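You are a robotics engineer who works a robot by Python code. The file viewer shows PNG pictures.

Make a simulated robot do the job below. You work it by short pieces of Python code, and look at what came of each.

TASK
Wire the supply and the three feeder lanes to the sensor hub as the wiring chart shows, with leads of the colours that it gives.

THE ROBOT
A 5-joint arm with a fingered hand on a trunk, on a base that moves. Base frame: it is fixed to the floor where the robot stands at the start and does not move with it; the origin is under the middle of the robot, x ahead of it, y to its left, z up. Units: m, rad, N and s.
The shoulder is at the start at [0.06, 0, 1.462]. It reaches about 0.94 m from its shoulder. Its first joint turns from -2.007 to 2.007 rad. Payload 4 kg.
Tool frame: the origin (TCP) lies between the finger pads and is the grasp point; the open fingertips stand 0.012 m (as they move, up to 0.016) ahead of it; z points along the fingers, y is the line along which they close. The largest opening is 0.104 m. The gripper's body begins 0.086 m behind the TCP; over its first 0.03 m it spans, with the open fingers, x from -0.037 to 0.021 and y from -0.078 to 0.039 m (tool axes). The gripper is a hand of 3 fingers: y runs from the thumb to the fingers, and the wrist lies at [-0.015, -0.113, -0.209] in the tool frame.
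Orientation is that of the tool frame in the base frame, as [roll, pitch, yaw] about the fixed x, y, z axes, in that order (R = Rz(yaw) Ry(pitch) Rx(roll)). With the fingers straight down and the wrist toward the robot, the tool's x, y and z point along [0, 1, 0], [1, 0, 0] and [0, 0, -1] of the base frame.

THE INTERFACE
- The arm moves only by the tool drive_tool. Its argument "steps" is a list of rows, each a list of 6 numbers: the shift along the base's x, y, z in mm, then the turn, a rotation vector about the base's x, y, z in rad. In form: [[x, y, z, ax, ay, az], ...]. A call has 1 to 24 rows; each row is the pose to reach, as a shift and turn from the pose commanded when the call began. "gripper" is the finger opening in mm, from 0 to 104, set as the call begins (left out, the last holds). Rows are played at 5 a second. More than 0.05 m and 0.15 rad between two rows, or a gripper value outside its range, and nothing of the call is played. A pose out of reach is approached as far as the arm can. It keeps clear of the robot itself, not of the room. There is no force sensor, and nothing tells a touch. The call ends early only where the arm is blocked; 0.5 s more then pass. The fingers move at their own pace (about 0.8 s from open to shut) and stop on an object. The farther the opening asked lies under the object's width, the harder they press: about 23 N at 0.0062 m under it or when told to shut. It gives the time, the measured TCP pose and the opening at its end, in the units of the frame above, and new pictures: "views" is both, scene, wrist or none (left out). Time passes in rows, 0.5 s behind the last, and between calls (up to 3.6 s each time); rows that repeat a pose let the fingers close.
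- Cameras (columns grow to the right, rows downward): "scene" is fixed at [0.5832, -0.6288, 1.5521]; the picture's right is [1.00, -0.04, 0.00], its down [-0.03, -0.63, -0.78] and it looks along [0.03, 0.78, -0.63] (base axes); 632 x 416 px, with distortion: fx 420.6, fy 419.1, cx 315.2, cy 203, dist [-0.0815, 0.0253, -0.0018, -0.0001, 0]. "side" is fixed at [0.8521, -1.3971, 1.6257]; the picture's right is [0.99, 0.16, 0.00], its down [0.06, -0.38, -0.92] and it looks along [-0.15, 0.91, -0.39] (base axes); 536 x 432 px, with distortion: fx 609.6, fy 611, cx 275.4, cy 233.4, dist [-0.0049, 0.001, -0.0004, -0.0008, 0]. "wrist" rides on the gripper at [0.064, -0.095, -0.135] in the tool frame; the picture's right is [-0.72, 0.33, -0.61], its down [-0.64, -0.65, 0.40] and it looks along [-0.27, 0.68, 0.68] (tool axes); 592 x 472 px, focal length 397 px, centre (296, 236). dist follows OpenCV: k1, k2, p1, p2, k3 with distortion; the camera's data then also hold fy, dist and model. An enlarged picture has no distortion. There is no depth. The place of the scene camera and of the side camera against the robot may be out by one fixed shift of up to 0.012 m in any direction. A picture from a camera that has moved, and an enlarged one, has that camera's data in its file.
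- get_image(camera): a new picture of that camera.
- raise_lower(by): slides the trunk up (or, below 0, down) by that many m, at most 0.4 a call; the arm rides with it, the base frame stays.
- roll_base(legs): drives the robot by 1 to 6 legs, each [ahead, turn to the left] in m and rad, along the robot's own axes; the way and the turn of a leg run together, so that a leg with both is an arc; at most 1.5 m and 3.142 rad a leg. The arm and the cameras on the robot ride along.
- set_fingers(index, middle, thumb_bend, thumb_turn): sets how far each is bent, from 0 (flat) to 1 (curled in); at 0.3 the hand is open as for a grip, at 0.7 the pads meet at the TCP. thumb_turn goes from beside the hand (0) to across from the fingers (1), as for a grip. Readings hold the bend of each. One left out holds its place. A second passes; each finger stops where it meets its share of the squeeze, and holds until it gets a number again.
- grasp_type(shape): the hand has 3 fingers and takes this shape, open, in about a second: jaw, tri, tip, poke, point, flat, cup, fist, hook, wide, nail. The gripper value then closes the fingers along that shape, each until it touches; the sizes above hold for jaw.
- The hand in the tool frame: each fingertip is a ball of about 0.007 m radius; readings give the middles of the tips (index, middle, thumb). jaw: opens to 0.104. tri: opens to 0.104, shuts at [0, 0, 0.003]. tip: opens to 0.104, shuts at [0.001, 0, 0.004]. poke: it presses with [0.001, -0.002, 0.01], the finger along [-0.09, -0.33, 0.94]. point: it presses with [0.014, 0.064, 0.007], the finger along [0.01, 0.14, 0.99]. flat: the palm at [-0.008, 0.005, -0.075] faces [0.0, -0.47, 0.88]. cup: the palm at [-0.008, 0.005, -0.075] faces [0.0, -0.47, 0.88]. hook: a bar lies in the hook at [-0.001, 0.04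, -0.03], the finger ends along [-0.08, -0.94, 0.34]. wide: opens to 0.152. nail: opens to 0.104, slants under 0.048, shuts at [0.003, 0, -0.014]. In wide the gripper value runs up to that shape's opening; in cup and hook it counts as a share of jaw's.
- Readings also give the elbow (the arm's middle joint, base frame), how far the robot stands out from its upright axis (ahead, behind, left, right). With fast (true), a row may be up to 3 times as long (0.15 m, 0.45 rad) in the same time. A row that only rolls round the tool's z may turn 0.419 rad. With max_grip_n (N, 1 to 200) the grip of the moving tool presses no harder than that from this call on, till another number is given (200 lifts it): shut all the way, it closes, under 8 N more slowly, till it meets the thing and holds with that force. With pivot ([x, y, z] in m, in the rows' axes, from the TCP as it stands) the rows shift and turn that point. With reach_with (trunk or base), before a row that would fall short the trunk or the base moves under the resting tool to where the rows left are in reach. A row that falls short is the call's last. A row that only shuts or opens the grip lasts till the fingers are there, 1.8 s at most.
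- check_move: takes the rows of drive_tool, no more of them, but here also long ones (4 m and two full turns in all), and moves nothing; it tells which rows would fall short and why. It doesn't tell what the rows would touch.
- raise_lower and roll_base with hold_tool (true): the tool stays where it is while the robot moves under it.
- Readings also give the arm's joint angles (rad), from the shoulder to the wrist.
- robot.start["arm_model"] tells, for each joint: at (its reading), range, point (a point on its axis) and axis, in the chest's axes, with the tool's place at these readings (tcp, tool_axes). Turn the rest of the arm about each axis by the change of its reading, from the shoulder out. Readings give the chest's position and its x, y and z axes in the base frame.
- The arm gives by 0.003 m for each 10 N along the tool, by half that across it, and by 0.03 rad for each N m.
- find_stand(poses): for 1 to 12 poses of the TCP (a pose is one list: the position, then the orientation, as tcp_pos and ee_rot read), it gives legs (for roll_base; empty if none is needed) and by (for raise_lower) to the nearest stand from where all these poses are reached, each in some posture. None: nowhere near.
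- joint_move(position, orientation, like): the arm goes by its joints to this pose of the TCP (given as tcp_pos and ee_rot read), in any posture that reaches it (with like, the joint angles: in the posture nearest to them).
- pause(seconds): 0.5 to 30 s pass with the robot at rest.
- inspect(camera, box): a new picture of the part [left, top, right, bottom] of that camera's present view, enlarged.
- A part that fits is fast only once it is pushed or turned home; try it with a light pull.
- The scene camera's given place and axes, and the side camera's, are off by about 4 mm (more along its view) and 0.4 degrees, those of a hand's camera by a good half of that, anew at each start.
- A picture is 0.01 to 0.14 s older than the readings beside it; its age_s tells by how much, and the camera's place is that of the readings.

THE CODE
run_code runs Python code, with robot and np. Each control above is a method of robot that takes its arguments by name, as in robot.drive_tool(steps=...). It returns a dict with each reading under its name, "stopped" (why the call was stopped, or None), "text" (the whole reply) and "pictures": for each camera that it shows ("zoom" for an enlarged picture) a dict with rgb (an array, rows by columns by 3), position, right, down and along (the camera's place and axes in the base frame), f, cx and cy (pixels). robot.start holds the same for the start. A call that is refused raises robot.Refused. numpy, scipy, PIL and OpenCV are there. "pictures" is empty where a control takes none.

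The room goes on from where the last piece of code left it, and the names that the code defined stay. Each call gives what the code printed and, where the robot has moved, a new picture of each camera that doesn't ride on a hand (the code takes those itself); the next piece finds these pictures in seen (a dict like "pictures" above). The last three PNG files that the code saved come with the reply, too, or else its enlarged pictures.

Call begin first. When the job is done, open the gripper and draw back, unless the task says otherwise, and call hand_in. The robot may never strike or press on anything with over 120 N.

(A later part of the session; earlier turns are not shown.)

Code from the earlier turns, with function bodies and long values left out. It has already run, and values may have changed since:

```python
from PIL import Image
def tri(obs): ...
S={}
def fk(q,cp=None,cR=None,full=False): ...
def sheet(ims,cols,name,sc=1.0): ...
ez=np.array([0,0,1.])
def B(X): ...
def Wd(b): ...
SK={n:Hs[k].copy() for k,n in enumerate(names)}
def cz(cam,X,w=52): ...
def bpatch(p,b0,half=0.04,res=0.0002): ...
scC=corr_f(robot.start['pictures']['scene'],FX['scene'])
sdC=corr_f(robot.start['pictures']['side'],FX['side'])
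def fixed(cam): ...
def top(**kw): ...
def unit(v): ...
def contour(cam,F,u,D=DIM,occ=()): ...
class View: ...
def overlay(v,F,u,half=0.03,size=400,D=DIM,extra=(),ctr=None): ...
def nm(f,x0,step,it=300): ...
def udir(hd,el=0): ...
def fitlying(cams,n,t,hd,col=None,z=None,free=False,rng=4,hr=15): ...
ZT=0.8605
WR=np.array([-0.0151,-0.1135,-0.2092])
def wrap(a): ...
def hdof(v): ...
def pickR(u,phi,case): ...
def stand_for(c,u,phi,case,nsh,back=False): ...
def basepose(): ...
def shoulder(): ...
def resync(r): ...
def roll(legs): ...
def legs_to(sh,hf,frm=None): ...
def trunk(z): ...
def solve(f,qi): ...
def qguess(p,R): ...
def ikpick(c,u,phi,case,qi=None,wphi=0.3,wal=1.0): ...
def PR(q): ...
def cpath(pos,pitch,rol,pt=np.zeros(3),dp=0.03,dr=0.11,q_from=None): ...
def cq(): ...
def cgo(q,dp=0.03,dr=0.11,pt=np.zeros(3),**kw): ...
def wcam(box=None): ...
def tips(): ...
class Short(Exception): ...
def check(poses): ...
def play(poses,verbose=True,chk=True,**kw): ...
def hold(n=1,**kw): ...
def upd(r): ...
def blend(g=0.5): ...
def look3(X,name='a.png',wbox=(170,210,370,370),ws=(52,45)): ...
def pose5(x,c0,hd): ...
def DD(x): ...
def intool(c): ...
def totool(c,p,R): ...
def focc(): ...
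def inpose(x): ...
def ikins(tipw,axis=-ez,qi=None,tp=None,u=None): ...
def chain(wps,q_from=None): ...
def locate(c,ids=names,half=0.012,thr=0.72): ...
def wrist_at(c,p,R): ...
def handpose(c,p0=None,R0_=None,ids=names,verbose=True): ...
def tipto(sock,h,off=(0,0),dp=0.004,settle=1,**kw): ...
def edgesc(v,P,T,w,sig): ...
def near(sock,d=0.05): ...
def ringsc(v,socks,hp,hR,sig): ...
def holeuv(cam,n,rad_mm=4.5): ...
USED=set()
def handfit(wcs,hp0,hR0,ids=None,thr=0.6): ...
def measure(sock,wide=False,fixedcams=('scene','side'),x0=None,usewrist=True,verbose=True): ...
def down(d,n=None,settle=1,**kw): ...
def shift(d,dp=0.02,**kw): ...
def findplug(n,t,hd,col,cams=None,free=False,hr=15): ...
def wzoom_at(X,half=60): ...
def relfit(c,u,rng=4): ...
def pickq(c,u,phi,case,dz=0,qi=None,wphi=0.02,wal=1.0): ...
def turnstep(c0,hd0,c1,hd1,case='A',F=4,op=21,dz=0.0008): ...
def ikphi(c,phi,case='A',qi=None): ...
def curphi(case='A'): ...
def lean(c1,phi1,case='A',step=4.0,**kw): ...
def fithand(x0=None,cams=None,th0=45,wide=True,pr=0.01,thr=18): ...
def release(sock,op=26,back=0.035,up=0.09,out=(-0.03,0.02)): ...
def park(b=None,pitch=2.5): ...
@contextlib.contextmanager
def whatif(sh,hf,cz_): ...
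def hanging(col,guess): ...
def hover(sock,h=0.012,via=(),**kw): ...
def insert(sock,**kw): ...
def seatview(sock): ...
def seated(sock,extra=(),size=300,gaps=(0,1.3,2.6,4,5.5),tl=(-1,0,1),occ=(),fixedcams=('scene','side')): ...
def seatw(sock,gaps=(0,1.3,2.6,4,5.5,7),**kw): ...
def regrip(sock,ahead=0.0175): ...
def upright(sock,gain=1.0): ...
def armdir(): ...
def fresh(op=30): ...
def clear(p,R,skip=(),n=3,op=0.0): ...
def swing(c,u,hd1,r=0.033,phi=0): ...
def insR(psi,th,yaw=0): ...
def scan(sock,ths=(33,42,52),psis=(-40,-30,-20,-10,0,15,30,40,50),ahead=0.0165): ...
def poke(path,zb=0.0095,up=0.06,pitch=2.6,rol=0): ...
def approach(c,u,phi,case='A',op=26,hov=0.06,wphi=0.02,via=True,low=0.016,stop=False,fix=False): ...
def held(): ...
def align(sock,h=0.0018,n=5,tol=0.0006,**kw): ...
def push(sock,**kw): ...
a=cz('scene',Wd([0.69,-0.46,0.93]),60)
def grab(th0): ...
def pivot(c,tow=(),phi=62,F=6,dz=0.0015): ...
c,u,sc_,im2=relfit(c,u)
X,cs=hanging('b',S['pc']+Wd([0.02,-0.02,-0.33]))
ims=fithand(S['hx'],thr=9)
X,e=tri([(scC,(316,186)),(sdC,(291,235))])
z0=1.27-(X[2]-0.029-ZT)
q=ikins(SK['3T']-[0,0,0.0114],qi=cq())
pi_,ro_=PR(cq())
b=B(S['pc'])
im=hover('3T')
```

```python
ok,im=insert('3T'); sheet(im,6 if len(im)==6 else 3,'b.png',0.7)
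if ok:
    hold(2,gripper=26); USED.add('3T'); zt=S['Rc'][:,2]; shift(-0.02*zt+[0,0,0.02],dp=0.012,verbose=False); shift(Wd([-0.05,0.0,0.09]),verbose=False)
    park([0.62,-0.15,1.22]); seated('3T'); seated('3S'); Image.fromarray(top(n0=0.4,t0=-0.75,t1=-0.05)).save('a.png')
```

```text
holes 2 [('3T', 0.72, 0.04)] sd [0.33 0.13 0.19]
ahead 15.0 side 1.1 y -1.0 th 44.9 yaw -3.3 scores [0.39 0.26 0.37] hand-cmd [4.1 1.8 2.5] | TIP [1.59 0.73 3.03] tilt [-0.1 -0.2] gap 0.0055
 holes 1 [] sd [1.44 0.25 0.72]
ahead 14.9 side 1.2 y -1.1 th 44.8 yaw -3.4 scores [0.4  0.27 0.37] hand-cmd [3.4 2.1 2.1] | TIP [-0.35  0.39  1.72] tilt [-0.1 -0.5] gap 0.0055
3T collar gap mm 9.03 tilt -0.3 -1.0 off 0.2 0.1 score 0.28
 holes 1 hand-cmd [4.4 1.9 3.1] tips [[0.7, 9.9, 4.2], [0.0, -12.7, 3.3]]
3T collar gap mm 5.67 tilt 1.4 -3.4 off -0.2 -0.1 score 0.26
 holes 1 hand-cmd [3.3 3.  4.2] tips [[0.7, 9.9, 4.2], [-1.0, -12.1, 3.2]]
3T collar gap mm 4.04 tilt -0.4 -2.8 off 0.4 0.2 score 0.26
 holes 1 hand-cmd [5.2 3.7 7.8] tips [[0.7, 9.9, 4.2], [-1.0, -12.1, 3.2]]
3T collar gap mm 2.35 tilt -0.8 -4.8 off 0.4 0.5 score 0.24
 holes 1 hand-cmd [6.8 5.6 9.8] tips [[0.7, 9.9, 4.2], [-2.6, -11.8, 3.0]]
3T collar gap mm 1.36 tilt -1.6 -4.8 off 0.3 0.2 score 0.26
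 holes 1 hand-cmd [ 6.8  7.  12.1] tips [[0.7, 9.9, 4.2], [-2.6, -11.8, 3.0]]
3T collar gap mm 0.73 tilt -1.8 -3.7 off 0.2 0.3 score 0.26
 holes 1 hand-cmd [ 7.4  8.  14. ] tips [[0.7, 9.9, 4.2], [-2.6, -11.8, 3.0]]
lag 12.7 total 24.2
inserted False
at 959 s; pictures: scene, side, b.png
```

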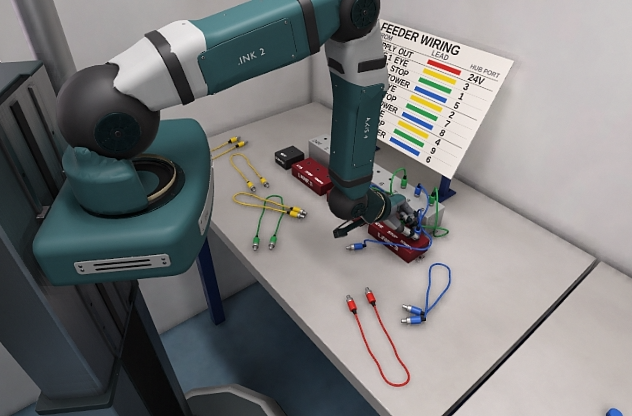

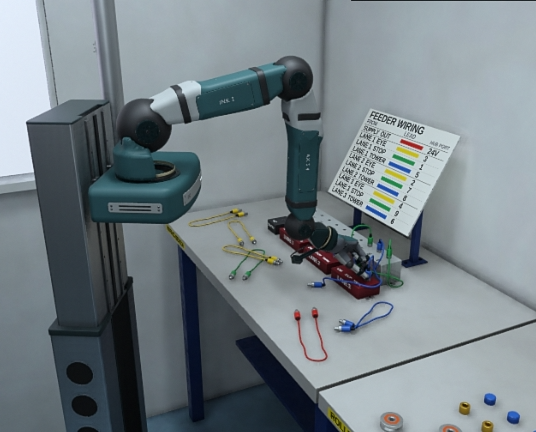

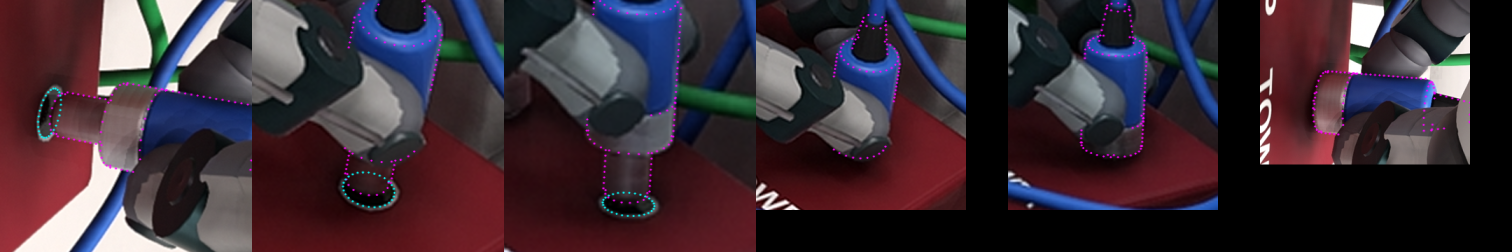

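```python
import time, inspect
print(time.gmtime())
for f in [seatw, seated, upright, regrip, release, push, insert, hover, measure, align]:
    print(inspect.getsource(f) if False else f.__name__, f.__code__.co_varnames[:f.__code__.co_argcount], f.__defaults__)
r=seatw('3T'); print(type(r), r if not isinstance(r,tuple) else [x for x in r if not hasattr(x,'shape') and not hasattr(x,'size')])
print({k:(np.round(v,4) if isinstance(v,(float,np.ndarray)) else v) for k,v in S.items() if k in ('p','gap','sgap','bias','hx','tip','u','q')})
a=cz('scene',SK['3T'],0.12); b=cz('side',SK['3T'],0.12)
print(type(a))
```

```text
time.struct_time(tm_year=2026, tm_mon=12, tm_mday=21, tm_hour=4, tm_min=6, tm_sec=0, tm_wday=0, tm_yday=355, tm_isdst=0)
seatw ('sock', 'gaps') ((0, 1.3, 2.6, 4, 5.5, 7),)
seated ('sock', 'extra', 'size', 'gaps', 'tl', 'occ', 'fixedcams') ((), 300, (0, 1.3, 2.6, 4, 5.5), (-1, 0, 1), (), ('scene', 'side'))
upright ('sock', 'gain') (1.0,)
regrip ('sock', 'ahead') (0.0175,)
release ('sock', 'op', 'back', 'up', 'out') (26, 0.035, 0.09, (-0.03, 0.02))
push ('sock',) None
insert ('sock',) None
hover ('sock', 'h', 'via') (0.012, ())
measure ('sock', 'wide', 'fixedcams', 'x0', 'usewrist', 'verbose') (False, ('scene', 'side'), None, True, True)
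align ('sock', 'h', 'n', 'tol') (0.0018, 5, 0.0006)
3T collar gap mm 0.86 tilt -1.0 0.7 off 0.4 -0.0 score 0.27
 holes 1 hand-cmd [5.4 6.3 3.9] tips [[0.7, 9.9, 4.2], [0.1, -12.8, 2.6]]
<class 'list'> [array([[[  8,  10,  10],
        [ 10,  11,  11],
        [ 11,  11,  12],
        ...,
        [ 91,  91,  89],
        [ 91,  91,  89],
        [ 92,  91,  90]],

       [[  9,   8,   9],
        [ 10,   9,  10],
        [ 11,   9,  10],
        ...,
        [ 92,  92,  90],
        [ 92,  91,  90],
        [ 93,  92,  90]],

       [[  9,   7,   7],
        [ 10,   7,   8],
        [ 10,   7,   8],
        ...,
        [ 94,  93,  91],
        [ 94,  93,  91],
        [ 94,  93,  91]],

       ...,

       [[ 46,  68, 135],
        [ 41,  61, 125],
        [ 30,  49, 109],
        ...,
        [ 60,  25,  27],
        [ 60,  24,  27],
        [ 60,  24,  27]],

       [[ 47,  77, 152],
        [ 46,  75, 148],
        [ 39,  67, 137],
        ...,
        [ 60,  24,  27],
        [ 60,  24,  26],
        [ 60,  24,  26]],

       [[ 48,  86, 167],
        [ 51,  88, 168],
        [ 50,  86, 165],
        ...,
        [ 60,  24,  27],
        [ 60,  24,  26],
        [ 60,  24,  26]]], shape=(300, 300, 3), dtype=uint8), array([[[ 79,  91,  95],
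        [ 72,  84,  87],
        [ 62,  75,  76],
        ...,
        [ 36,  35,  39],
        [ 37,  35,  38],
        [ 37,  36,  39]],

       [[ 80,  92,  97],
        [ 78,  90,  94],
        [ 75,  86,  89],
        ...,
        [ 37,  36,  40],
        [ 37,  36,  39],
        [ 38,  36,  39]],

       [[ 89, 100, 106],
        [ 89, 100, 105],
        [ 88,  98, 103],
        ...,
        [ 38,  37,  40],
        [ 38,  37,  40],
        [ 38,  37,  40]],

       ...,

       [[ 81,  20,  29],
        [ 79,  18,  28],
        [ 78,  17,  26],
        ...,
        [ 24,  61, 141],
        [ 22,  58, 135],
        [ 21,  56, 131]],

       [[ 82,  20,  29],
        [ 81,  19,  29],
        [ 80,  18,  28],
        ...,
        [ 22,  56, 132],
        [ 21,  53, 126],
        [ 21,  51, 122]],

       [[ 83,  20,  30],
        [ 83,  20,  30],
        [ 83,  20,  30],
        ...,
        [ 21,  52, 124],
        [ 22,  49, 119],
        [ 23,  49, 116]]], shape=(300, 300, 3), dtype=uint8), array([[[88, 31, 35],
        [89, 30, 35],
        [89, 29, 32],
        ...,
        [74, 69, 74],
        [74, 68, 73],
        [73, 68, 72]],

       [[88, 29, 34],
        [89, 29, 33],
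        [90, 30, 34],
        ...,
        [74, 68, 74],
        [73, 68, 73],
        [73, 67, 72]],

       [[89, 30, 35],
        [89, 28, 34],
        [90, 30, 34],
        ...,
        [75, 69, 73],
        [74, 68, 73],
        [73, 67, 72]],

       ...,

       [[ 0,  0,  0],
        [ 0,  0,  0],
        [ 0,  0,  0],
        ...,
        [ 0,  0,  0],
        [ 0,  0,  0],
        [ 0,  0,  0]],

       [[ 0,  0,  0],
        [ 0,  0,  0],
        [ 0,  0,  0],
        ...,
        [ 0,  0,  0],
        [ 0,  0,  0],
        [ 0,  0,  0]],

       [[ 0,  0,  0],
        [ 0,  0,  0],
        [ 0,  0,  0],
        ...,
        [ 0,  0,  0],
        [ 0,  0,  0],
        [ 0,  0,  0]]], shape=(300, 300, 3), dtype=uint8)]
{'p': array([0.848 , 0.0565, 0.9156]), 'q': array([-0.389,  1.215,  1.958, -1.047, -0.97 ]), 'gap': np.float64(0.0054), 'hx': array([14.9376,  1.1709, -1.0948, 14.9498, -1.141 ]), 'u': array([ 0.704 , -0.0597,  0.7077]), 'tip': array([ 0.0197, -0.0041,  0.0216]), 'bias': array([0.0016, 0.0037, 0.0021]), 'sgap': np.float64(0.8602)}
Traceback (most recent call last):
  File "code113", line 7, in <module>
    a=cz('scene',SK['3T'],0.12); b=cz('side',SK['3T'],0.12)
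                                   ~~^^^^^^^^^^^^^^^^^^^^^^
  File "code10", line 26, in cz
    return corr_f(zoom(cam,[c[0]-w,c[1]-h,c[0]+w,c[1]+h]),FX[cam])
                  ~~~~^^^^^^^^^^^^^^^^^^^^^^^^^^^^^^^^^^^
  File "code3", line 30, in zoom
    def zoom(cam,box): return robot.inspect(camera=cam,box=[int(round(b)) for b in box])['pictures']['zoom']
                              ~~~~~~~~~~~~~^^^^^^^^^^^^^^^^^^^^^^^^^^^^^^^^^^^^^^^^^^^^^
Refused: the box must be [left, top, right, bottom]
at 959 s; pictures: 1642_zoom.png, 1643_zoom.png, 1644_zoom.png
```

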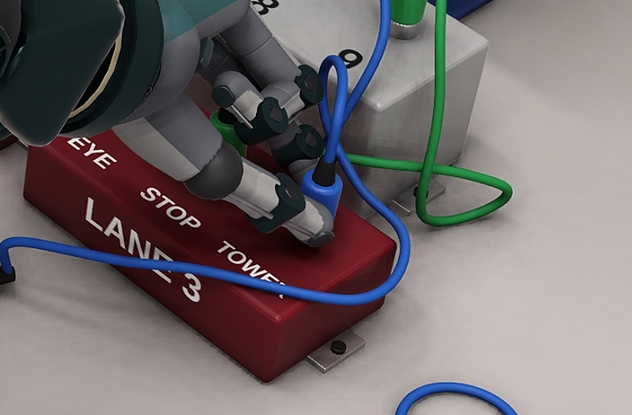

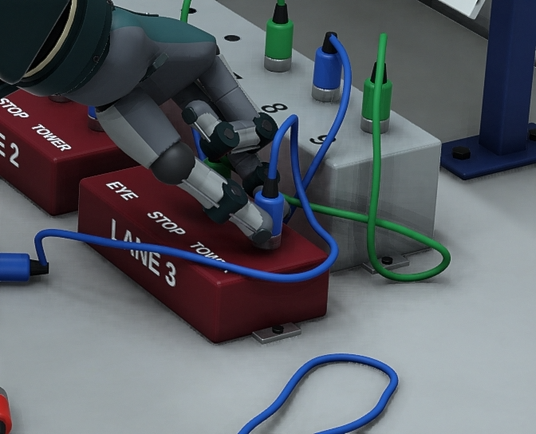

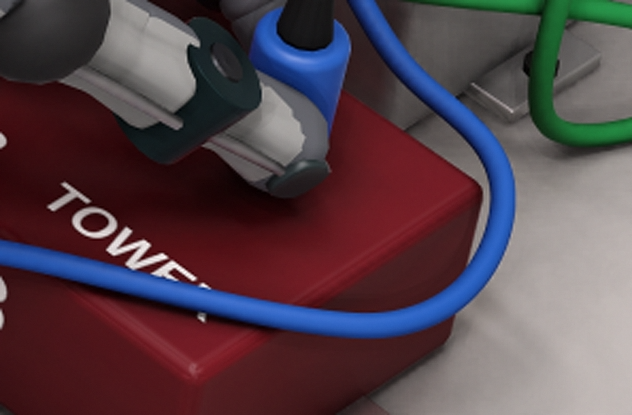

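```python
hold(2,gripper=24); im=seatw('3T'); regrip('3T',ahead=0.019); im+=seatw('3T'); print(S['gap'], held())
print(clear(S['hp'],S['hR'],skip=['3T']))
a=cz('scene',SK['3T']); b=cz('side',SK['3T'])
sheet(im,3,'a.png'); sheet([a['rgb'],b['rgb']],2,'b.png')
```

```text
3T collar gap mm 0.82 tilt -0.1 1.9 off 0.1 -0.3 score 0.38
 holes 1 hand-cmd [3.4 2.  1.9] tips [[-0.1, 21.1, 4.6], [0.1, -20.8, 2.8]]
3T collar gap mm 0.67 tilt -0.4 0.7 off 0.5 -0.3 score 0.30
 holes 1 hand-cmd [5.3 1.3 0.8] tips [[0.9, 10.5, 5.5], [0.9, -12.1, 2.5]]
0.0064 True
[(12, 'itip', 'lane'), (12, 'ipip', '3S'), (19, 'ipip', 'hub')]
at 963 s; pictures: scene, side, a.png, b.png
```

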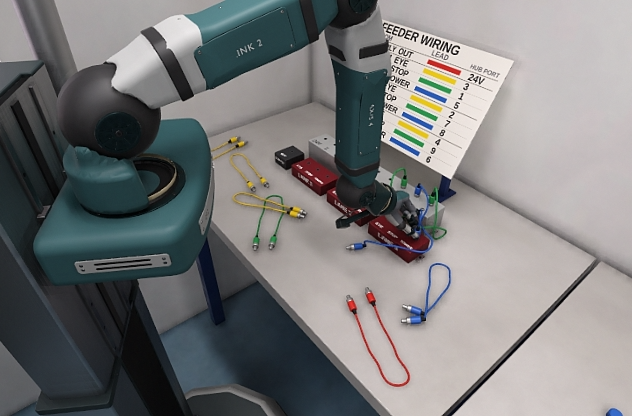

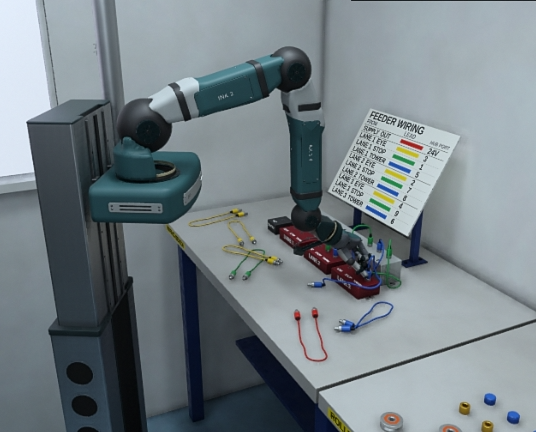

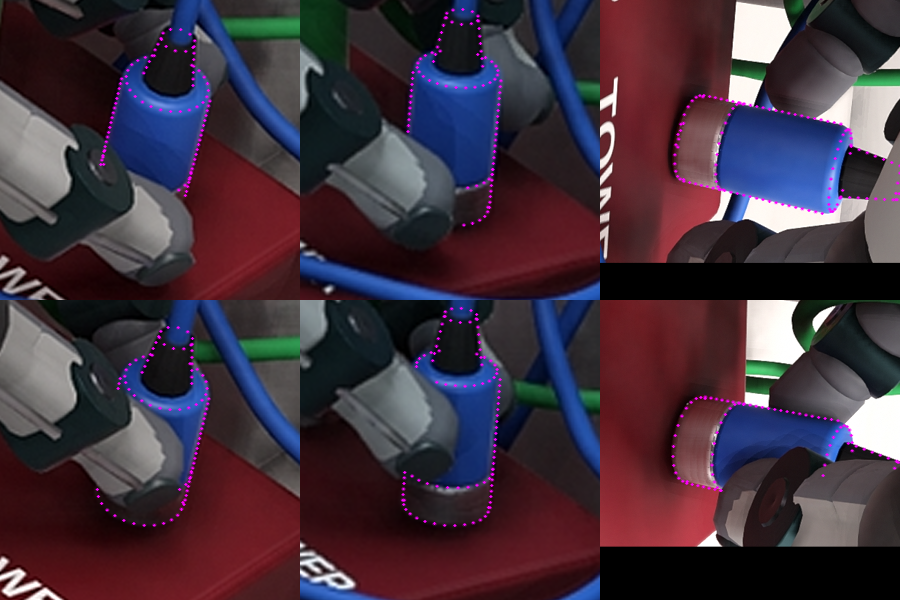

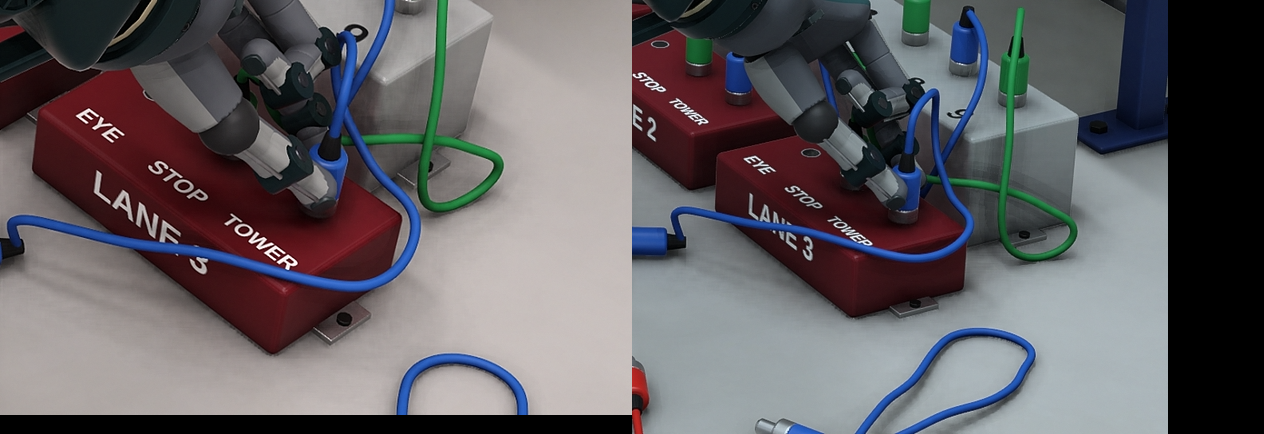

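```python
l0=S['p'][2]-S['pc'][2]; im=[]
for d in (0.003,0.003):
    upright('3T',0.6); shift(-d*ez-0.15*d*armdir(),dp=0.002,verbose=False); hold(1); im+=seatw('3T'); print('lag',(S['p'][2]-S['pc'][2]-l0)*1000,S['gap']); assert held()
sheet(im,3,'a.png')
```

```text
3T collar gap mm 0.55 tilt -0.0 0.0 off 0.4 0.2 score 0.30
 holes 1 hand-cmd [5.9 1.7 2.8] tips [[0.9, 10.5, 5.5], [0.3, -10.9, 1.4]]
lag 2.6000001431113473 0.0064
3T collar gap mm 0.01 tilt -0.4 -0.3 off 0.2 -0.0 score 0.29
 holes 1 hand-cmd [5.6 1.8 4.7] tips [[1.5, 10.9, 4.3], [0.3, -10.9, 1.4]]
lag 4.100000290833794 0.0064
at 966 s; pictures: scene, side, a.png
```

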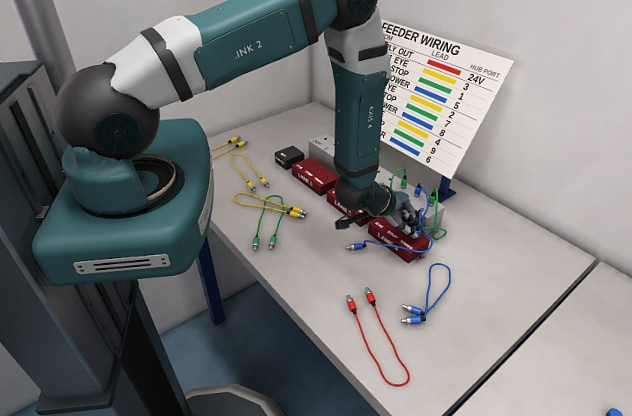

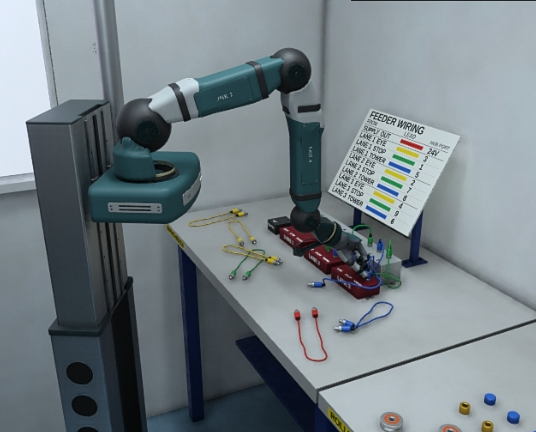

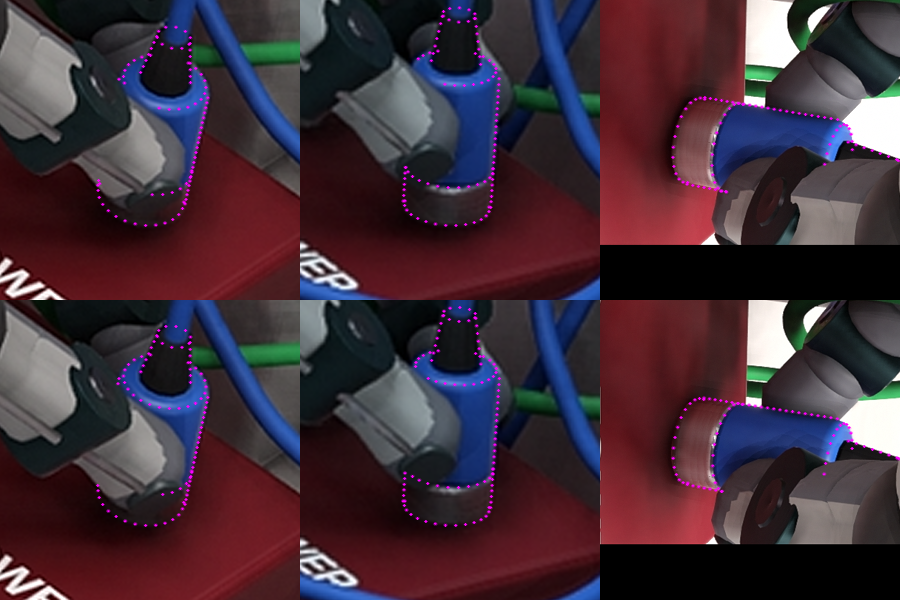

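```python
shift(0.003*ez+0.0006*armdir(),dp=0.003,verbose=False); hold(2,gripper=26); USED.add('3T'); im=seatw('3T')
zt=S['Rc'][:,2]; shift(-0.02*zt+[0,0,.02],verbose=False); shift(Wd([-0.05,0,0.09]))
im+=seated('3S',[wrist_at(wzoom_at(SK['3S']+[0,0,.015],50),S['p']+S['bias'],S['R'])])
sheet(im,3,'a.png')
a=cz('scene',SK['3S'],70); b=cz('side',SK['3S'],60); sheet([a['rgb'],b['rgb']],2,'b.png')
```

```text
3T collar gap mm 0.50 tilt 0.2 -0.0 off 0.1 -0.2 score 0.38
 holes 1 hand-cmd [3.1 1.6 0.5] tips [[0.2, 21.3, 4.3], [0.4, -21.3, 3.2]]
t 970.3 pB [ 0.6607 -0.4391  1.0417] err mm [0.  1.  0.9] rot [ 0.001 -0.001  0.003] q [-0.393  0.745  2.347 -0.866 -0.951] gap 0.0268 cz 1.34
3S collar gap mm -0.13 tilt 0.9 -2.6 off 0.1 0.6 score 0.30
at 970 s; pictures: scene, side, a.png, b.png
```

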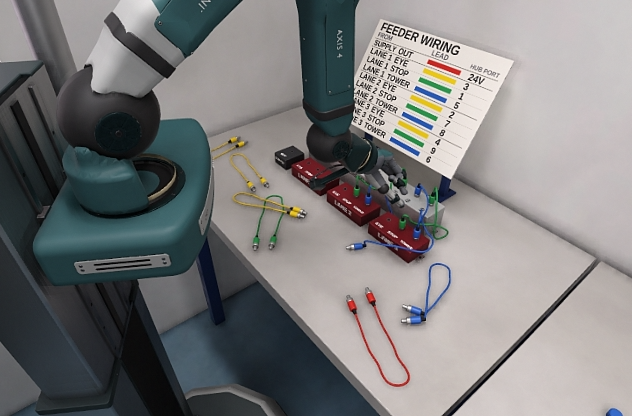

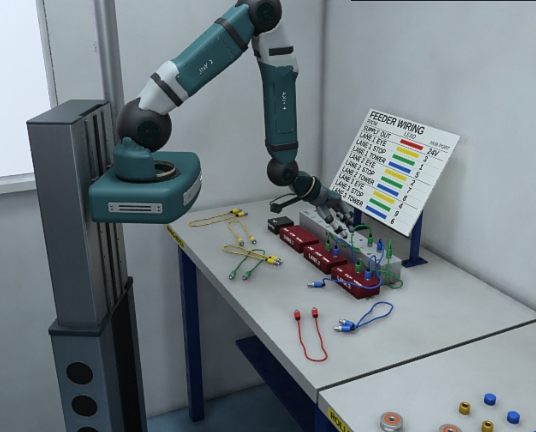

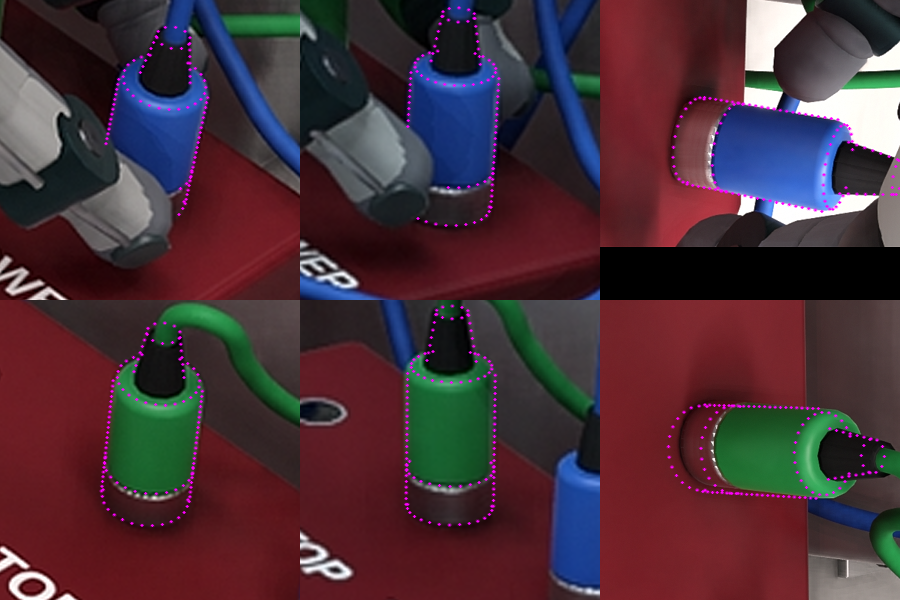

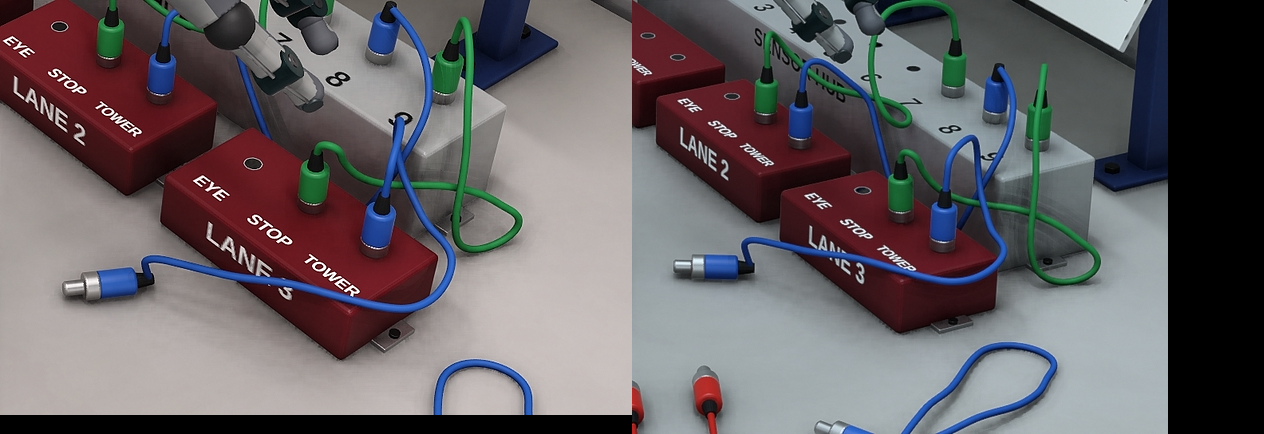

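```python
park([0.55,-0.05,1.17])
c,u,im=findplug(0.61,-0.375,145,'blue'); print(B(c),hdof(u))
for ph in (-26,-20,-10,0):
    print(ph,stand_for(c,u,ph,'A',0.15))
scan('6')
sheet(im,2,'a.png'); Image.fromarray(top(n0=0.38,t0=-0.75,t1=0.3)).save('b.png')
```

```text
Traceback (most recent call last):
  File "code120", line 2, in <module>
    c,u,im=findplug(0.61,-0.375,145,'blue'); print(B(c),hdof(u))
           ~~~~~~~~^^^^^^^^^^^^^^^^^^^^^^^^
  File "code41", line 3, in findplug
    return fitlying(cs,n,t,hd,col,free=free,hr=hr)
  File "code14", line 59, in fitlying
    b=blob(cams[0],X,col)
  File "code11", line 11, in blob
    m=cmask(p['rgb'],col).astype(np.uint8); k=max(3,int(s_*0.007)|1)
      ^^^^^^^^^^^^^^^^^^^^^^^^^^
AttributeError: 'NoneType' object has no attribute 'astype'
at 974 s; pictures: scene, side, 1703_zoom.png, 1704_zoom.png
```

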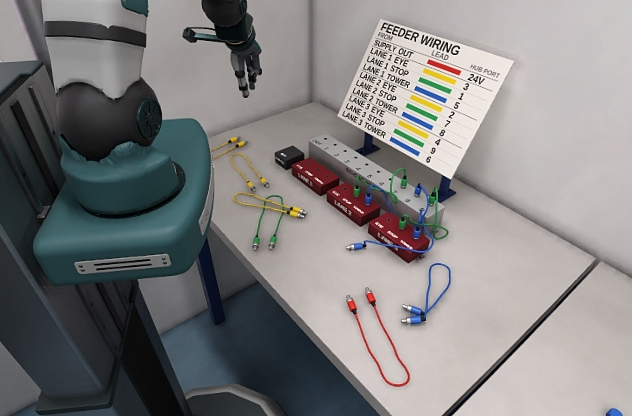

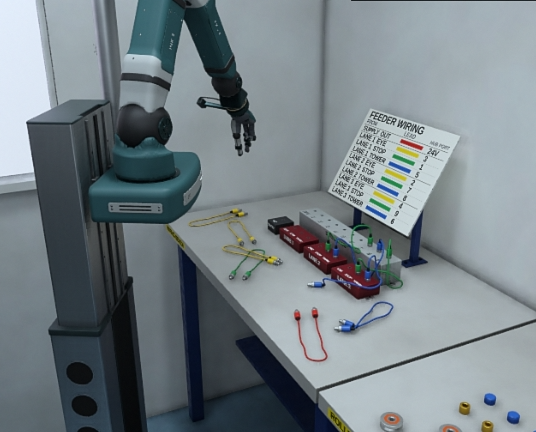

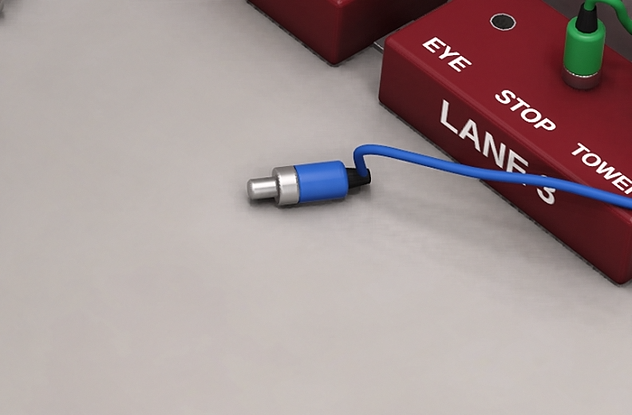

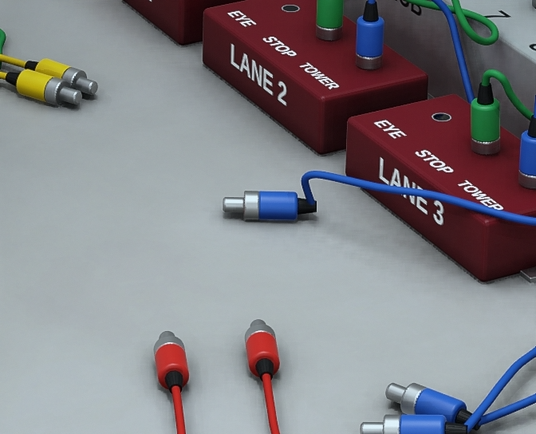

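```python
c,u,im=findplug(0.61,-0.375,145,'b',free=True); print(B(c),hdof(u))
for ph in (-26,-20,-10,0):
    print(ph,stand_for(c,u,ph,'A',0.15))
scan('6')
sheet(im,2,'a.png'); Image.fromarray(top(n0=0.38,t0=-0.75,t1=0.3)).save('b.png')
```

```text
plug centre [ 0.6211 -0.3669  0.8683] hd 149.5 el -0.6 score 0.57
[ 0.6211 -0.3669  0.8683] 149.51078796049032
armdir 29.3 wrist [ 0.4952 -0.4245  1.0665] L 0.396 shoulder [ 0.15   -0.6183]
-26 [ 0.15   -0.6183]
armdir 35.1 wrist [ 0.5134 -0.4352  1.0737] L 0.444 shoulder [ 0.15   -0.6906]
-20 [ 0.15   -0.6906]
armdir 46.5 wrist [ 0.5449 -0.4537  1.0807] L 0.574 shoulder [ 0.15   -0.8703]
-10 [ 0.15   -0.8703]
armdir 59.5 wrist [ 0.577  -0.4726  1.0812] L 0.842 shoulder [ 0.15   -1.1978]
0 [ 0.15   -1.1978]
6 33 [(-40, (10, 'itip', 'hub')), (-30, (10, 'itip', 'hub')), (-20, (10, 'itip', 'hub')), (-10, (10, 'itip', 'hub')), (0, (10, 'itip', 'hub')), (15, (10, 'itip', 'hub')), (30, (10, 'itip', 'hub')), (40, (10, 'itip', 'hub')), (50, (9, 'tip_', '7'))]
6 42 [(-40, (10, 'itip', 'hub')), (-30, (10, 'itip', 'hub')), (-20, (10, 'itip', 'hub')), (-10, (10, 'itip', 'hub')), (0, (10, 'itip', 'hub')), (15, (10, 'itip', 'hub')), (30, (10, 'itip', 'hub')), (40, (10, 'itip', 'hub')), (50, (7, 'tip_', '7'))]
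6 52 [(-40, (10, 'itip', 'hub')), (-30, (10, 'itip', 'hub')), (-20, (10, 'itip', 'hub')), (-10, (10, 'itip', 'hub')), (0, (10, 'itip', 'hub')), (15, (10, 'itip', 'hub')), (30, (10, 'itip', 'hub')), (40, (10, 'itip', 'hub')), (50, (6, 'tip_', '7'))]
at 974 s; pictures: a.png, b.png
```

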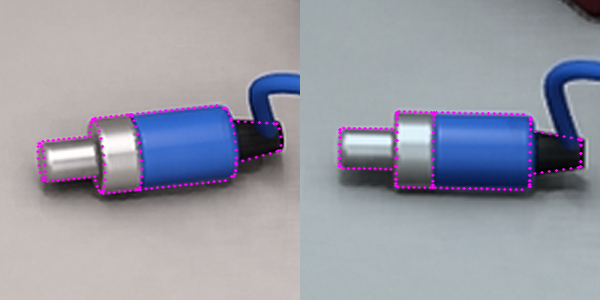

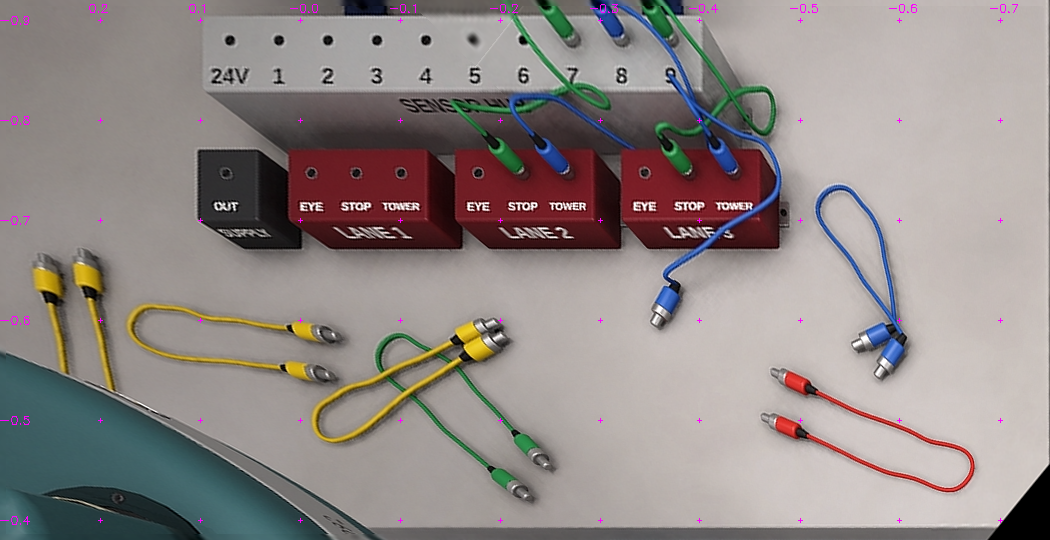

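```python
with whatif([0.12,-0.55],0,1.45):
    for ph in (-26,-22):
        q=ikphi(c,ph,'A',ikpick(c,u,ph,'A',wphi=0.02)[0]); p,R=fk(q); print(ph,q,np.degrees(np.arcsin(R[:,1]@u)),clear(p,R,op=0.013),'wrist',B(p+R@WR))
    q=ikins(SK['6']+[0,0,0.0]); p,R=fk(q); print(q,clear(p,R))
trunk(1.45); print(legs_to([0.12,-0.55],0)); roll(legs_to([0.12,-0.55],0)); S['bias']=np.array([0,0,0.0015])
```

```text
-26 [-0.3722  1.5527  1.5374 -0.7187 -0.6814] -7.98677510853695 [(28, 'idip', 'lane'), (29, 'ipip', 'lane'), (73, 'ipip', '2T')] wrist [ 0.4884 -0.4064  1.0665]
-22 [-0.3656  1.5413  1.5288 -0.6656 -0.5915] -12.121891403062813 [(25, 'ipip', 'lane'), (25, 'mpip', 'lane'), (70, 'ipip', '2T')] wrist [ 0.4962 -0.4062  1.0716]
[-0.4061  1.6757  0.8582 -0.4053 -0.9789] [(19, 'ttip', 'hub'), (21, 'ttip', '7'), (46, 'mpip', 'chart')]
[[0, np.float64(-1.3696249520519754)], [np.float64(0.23695978175895385), 0], [0, np.float64(1.8963269106713065)]]
base [ 0.0588 -0.5634] hd 1.1 shoulder [ 0.1176 -0.5581  1.4491]
at 986 s; pictures: scene, side
```

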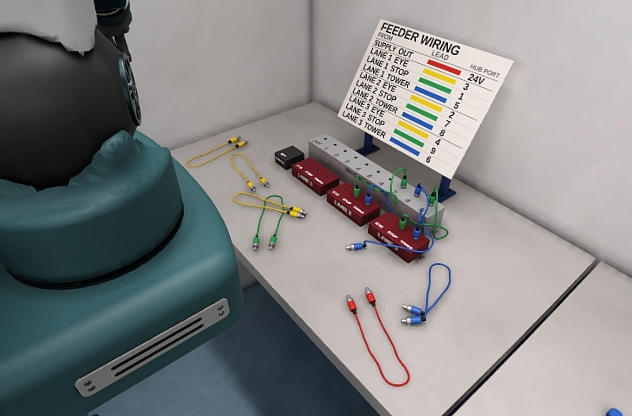

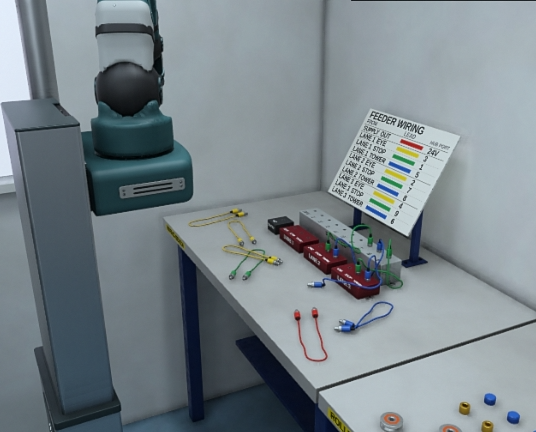

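```python
fresh(); c,u,im=findplug(0.621,-0.367,150,'b')
c,u,im2=approach(c,u,-26,fix=True)
a=cz('scene',c,50); b=cz('side',c,45); sheet([a['rgb'],b['rgb'],wcam()['rgb'],im2],2,'a.png')
```

```text
plug centre [ 0.6213 -0.3665  0.868 ] hd 150.4 el 0.0 score 0.57
{'mis': -8.1}
 wrist sees offset [ 0.5 -2.   0.8] score 0.52
{'mis': -9.1} gap 0.0265 z err 2.0
at 996 s; pictures: scene, side, a.png
```

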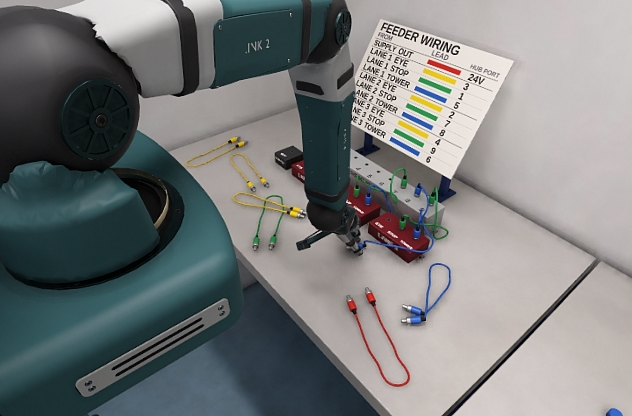

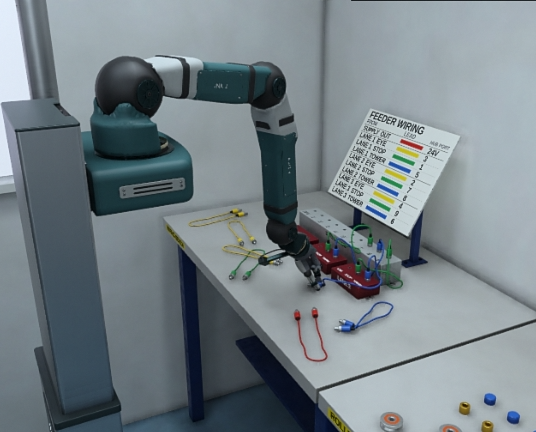

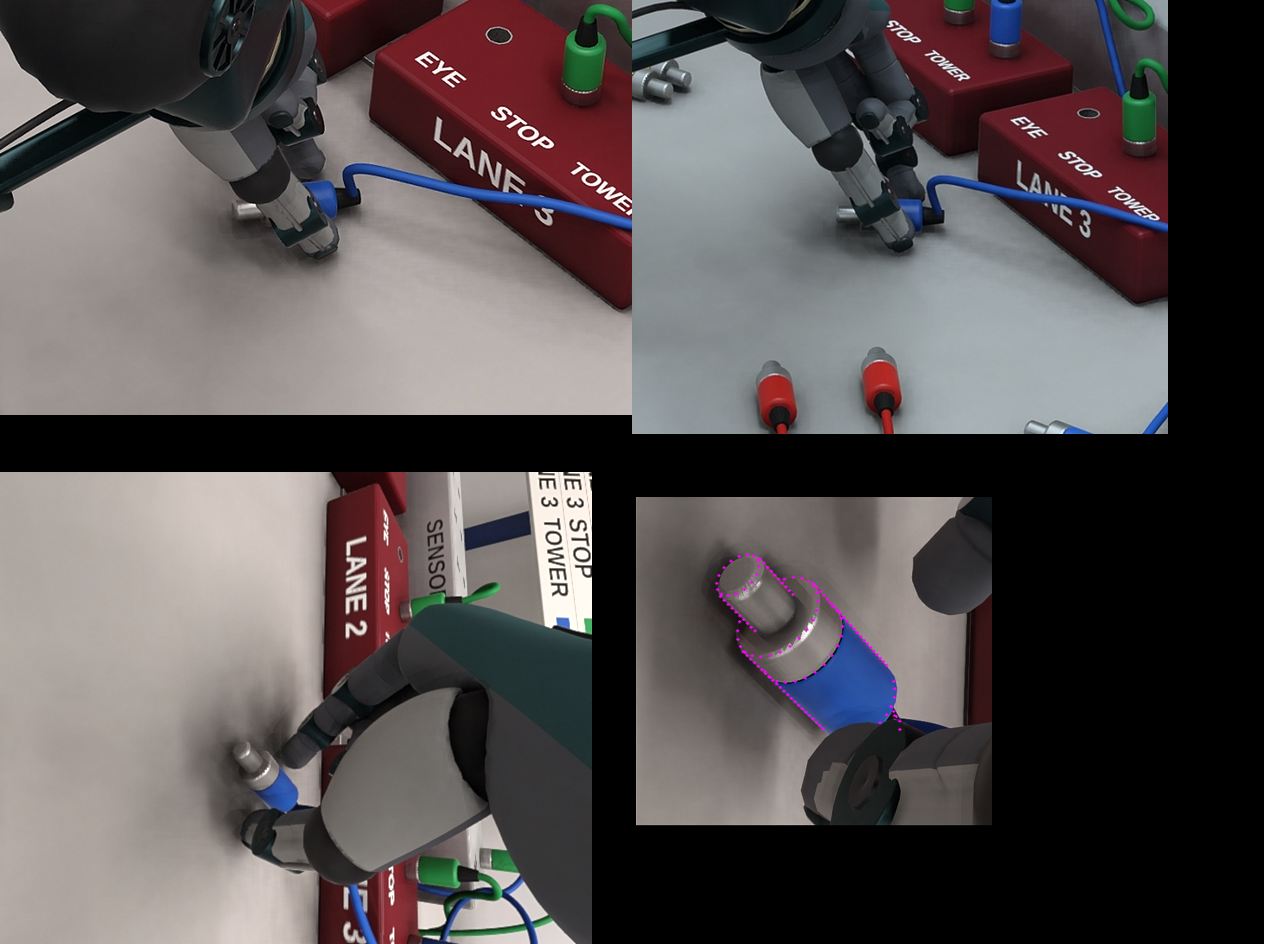

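```python
for d,ph in [((-0.012,0.008),10),((-0.024,0.016),40),((-0.028,0.022),60)]:
    q=ikphi(c+Wd([*d,0]),ph); p,R=fk(q); print(ph,clear(p,R),hdof(R[:,0]))
im=pivot(c,tow=[((-0.012,0.008),10),((-0.012,0.008),40),((-0.004,0.006),60)],phi=60)
a=cz('scene',c,60); b=cz('side',c,50); sheet([a['rgb'],b['rgb']]+im,2,'a.png')
```

```text
10 [(18, 'ipip', 'lane'), (42, 'ipip', 'lane'), (66, 'mmcp', '3S')] 96.19047055129018
40 [(39, 'ipip', 'lane'), (70, 'idip', 'lane'), (82, 'ipip', '3S')] 68.41489311504718
60 [(51, 'ipip', 'lane'), (72, 'itip', 'lane'), (92, 'ipip', '3S')] 60.56544001523948
in hand: ahead 21.7 side -0.8 y -0.7 theta 114.4 yaw -7.2 score 0.45 gap 0.0109
in hand: ahead 19.6 side 1.3 y -2.2 theta 52.8 yaw -9.2 score 0.46 gap 0.0083
at 1005 s; pictures: scene, side, a.png
```

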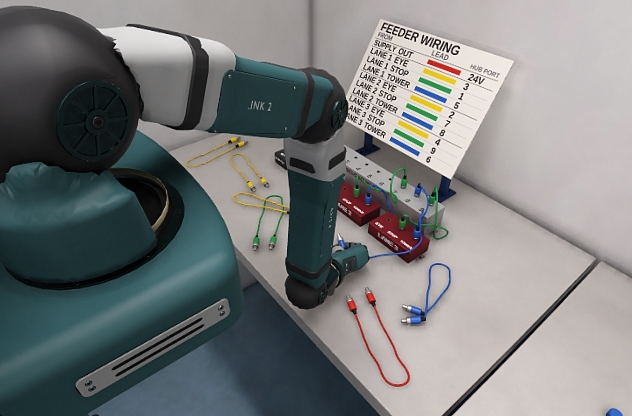

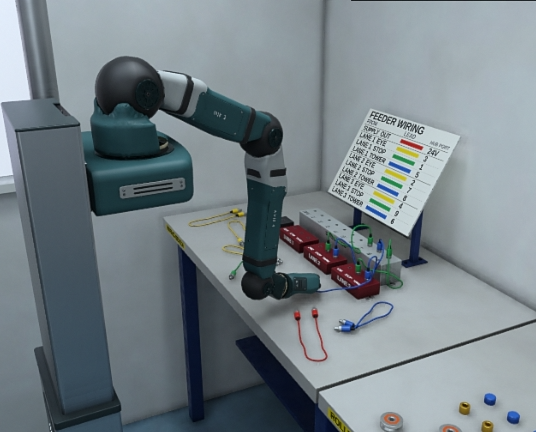

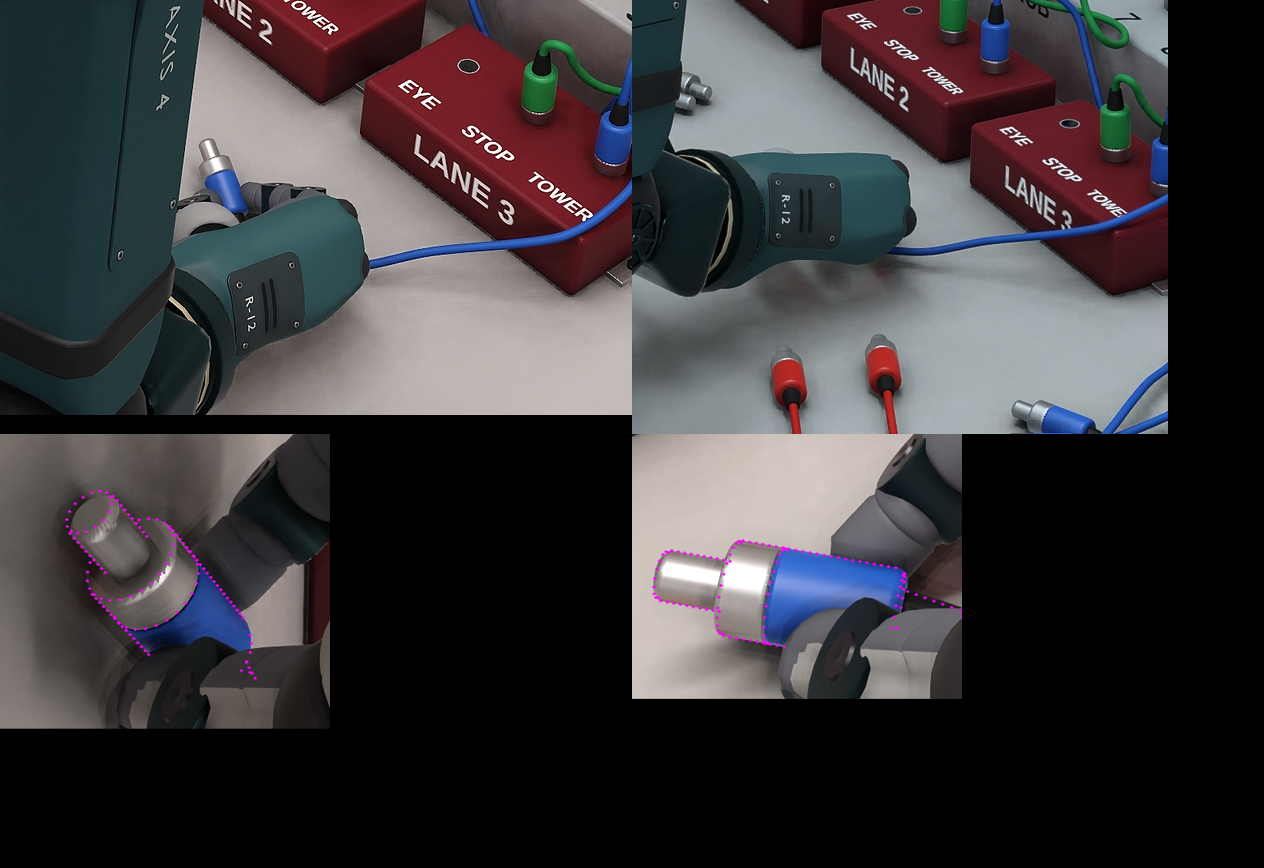

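```python
print(PR(cq()))
shift([0,0,0.03],verbose=False)
play(chain([((0.62,-0.36,1.0),2.05,0.6),((0.69,-0.37,1.16),2.05,0.0),((0.76,-0.34,1.18),2.05,-0.6)]))
im=fithand(S['hx'],thr=9)
a=cz('scene',Wd([0.74,-0.38,1.04]),110); b=cz('side',Wd([0.74,-0.38,1.04]),90); sheet([a['rgb'],b['rgb']]+im,2,'a.png')
```

```text
(np.float64(1.981562236324859), np.float64(1.2361437797136117))
t 1009.4 pB [ 0.7609 -0.3409  1.1793] err mm [ 0.9 -0.9 -0.7] rot [-0.003  0.002 -0.001] q [-0.321  0.932  1.744 -0.625 -0.6  ] gap 0.0079 cz 1.4491
in hand: ahead 20.2 side -0.1 y -1.8 theta 58.0 yaw -6.4 score 0.55 gap 0.0079
at 1009 s; pictures: scene, side, a.png
```

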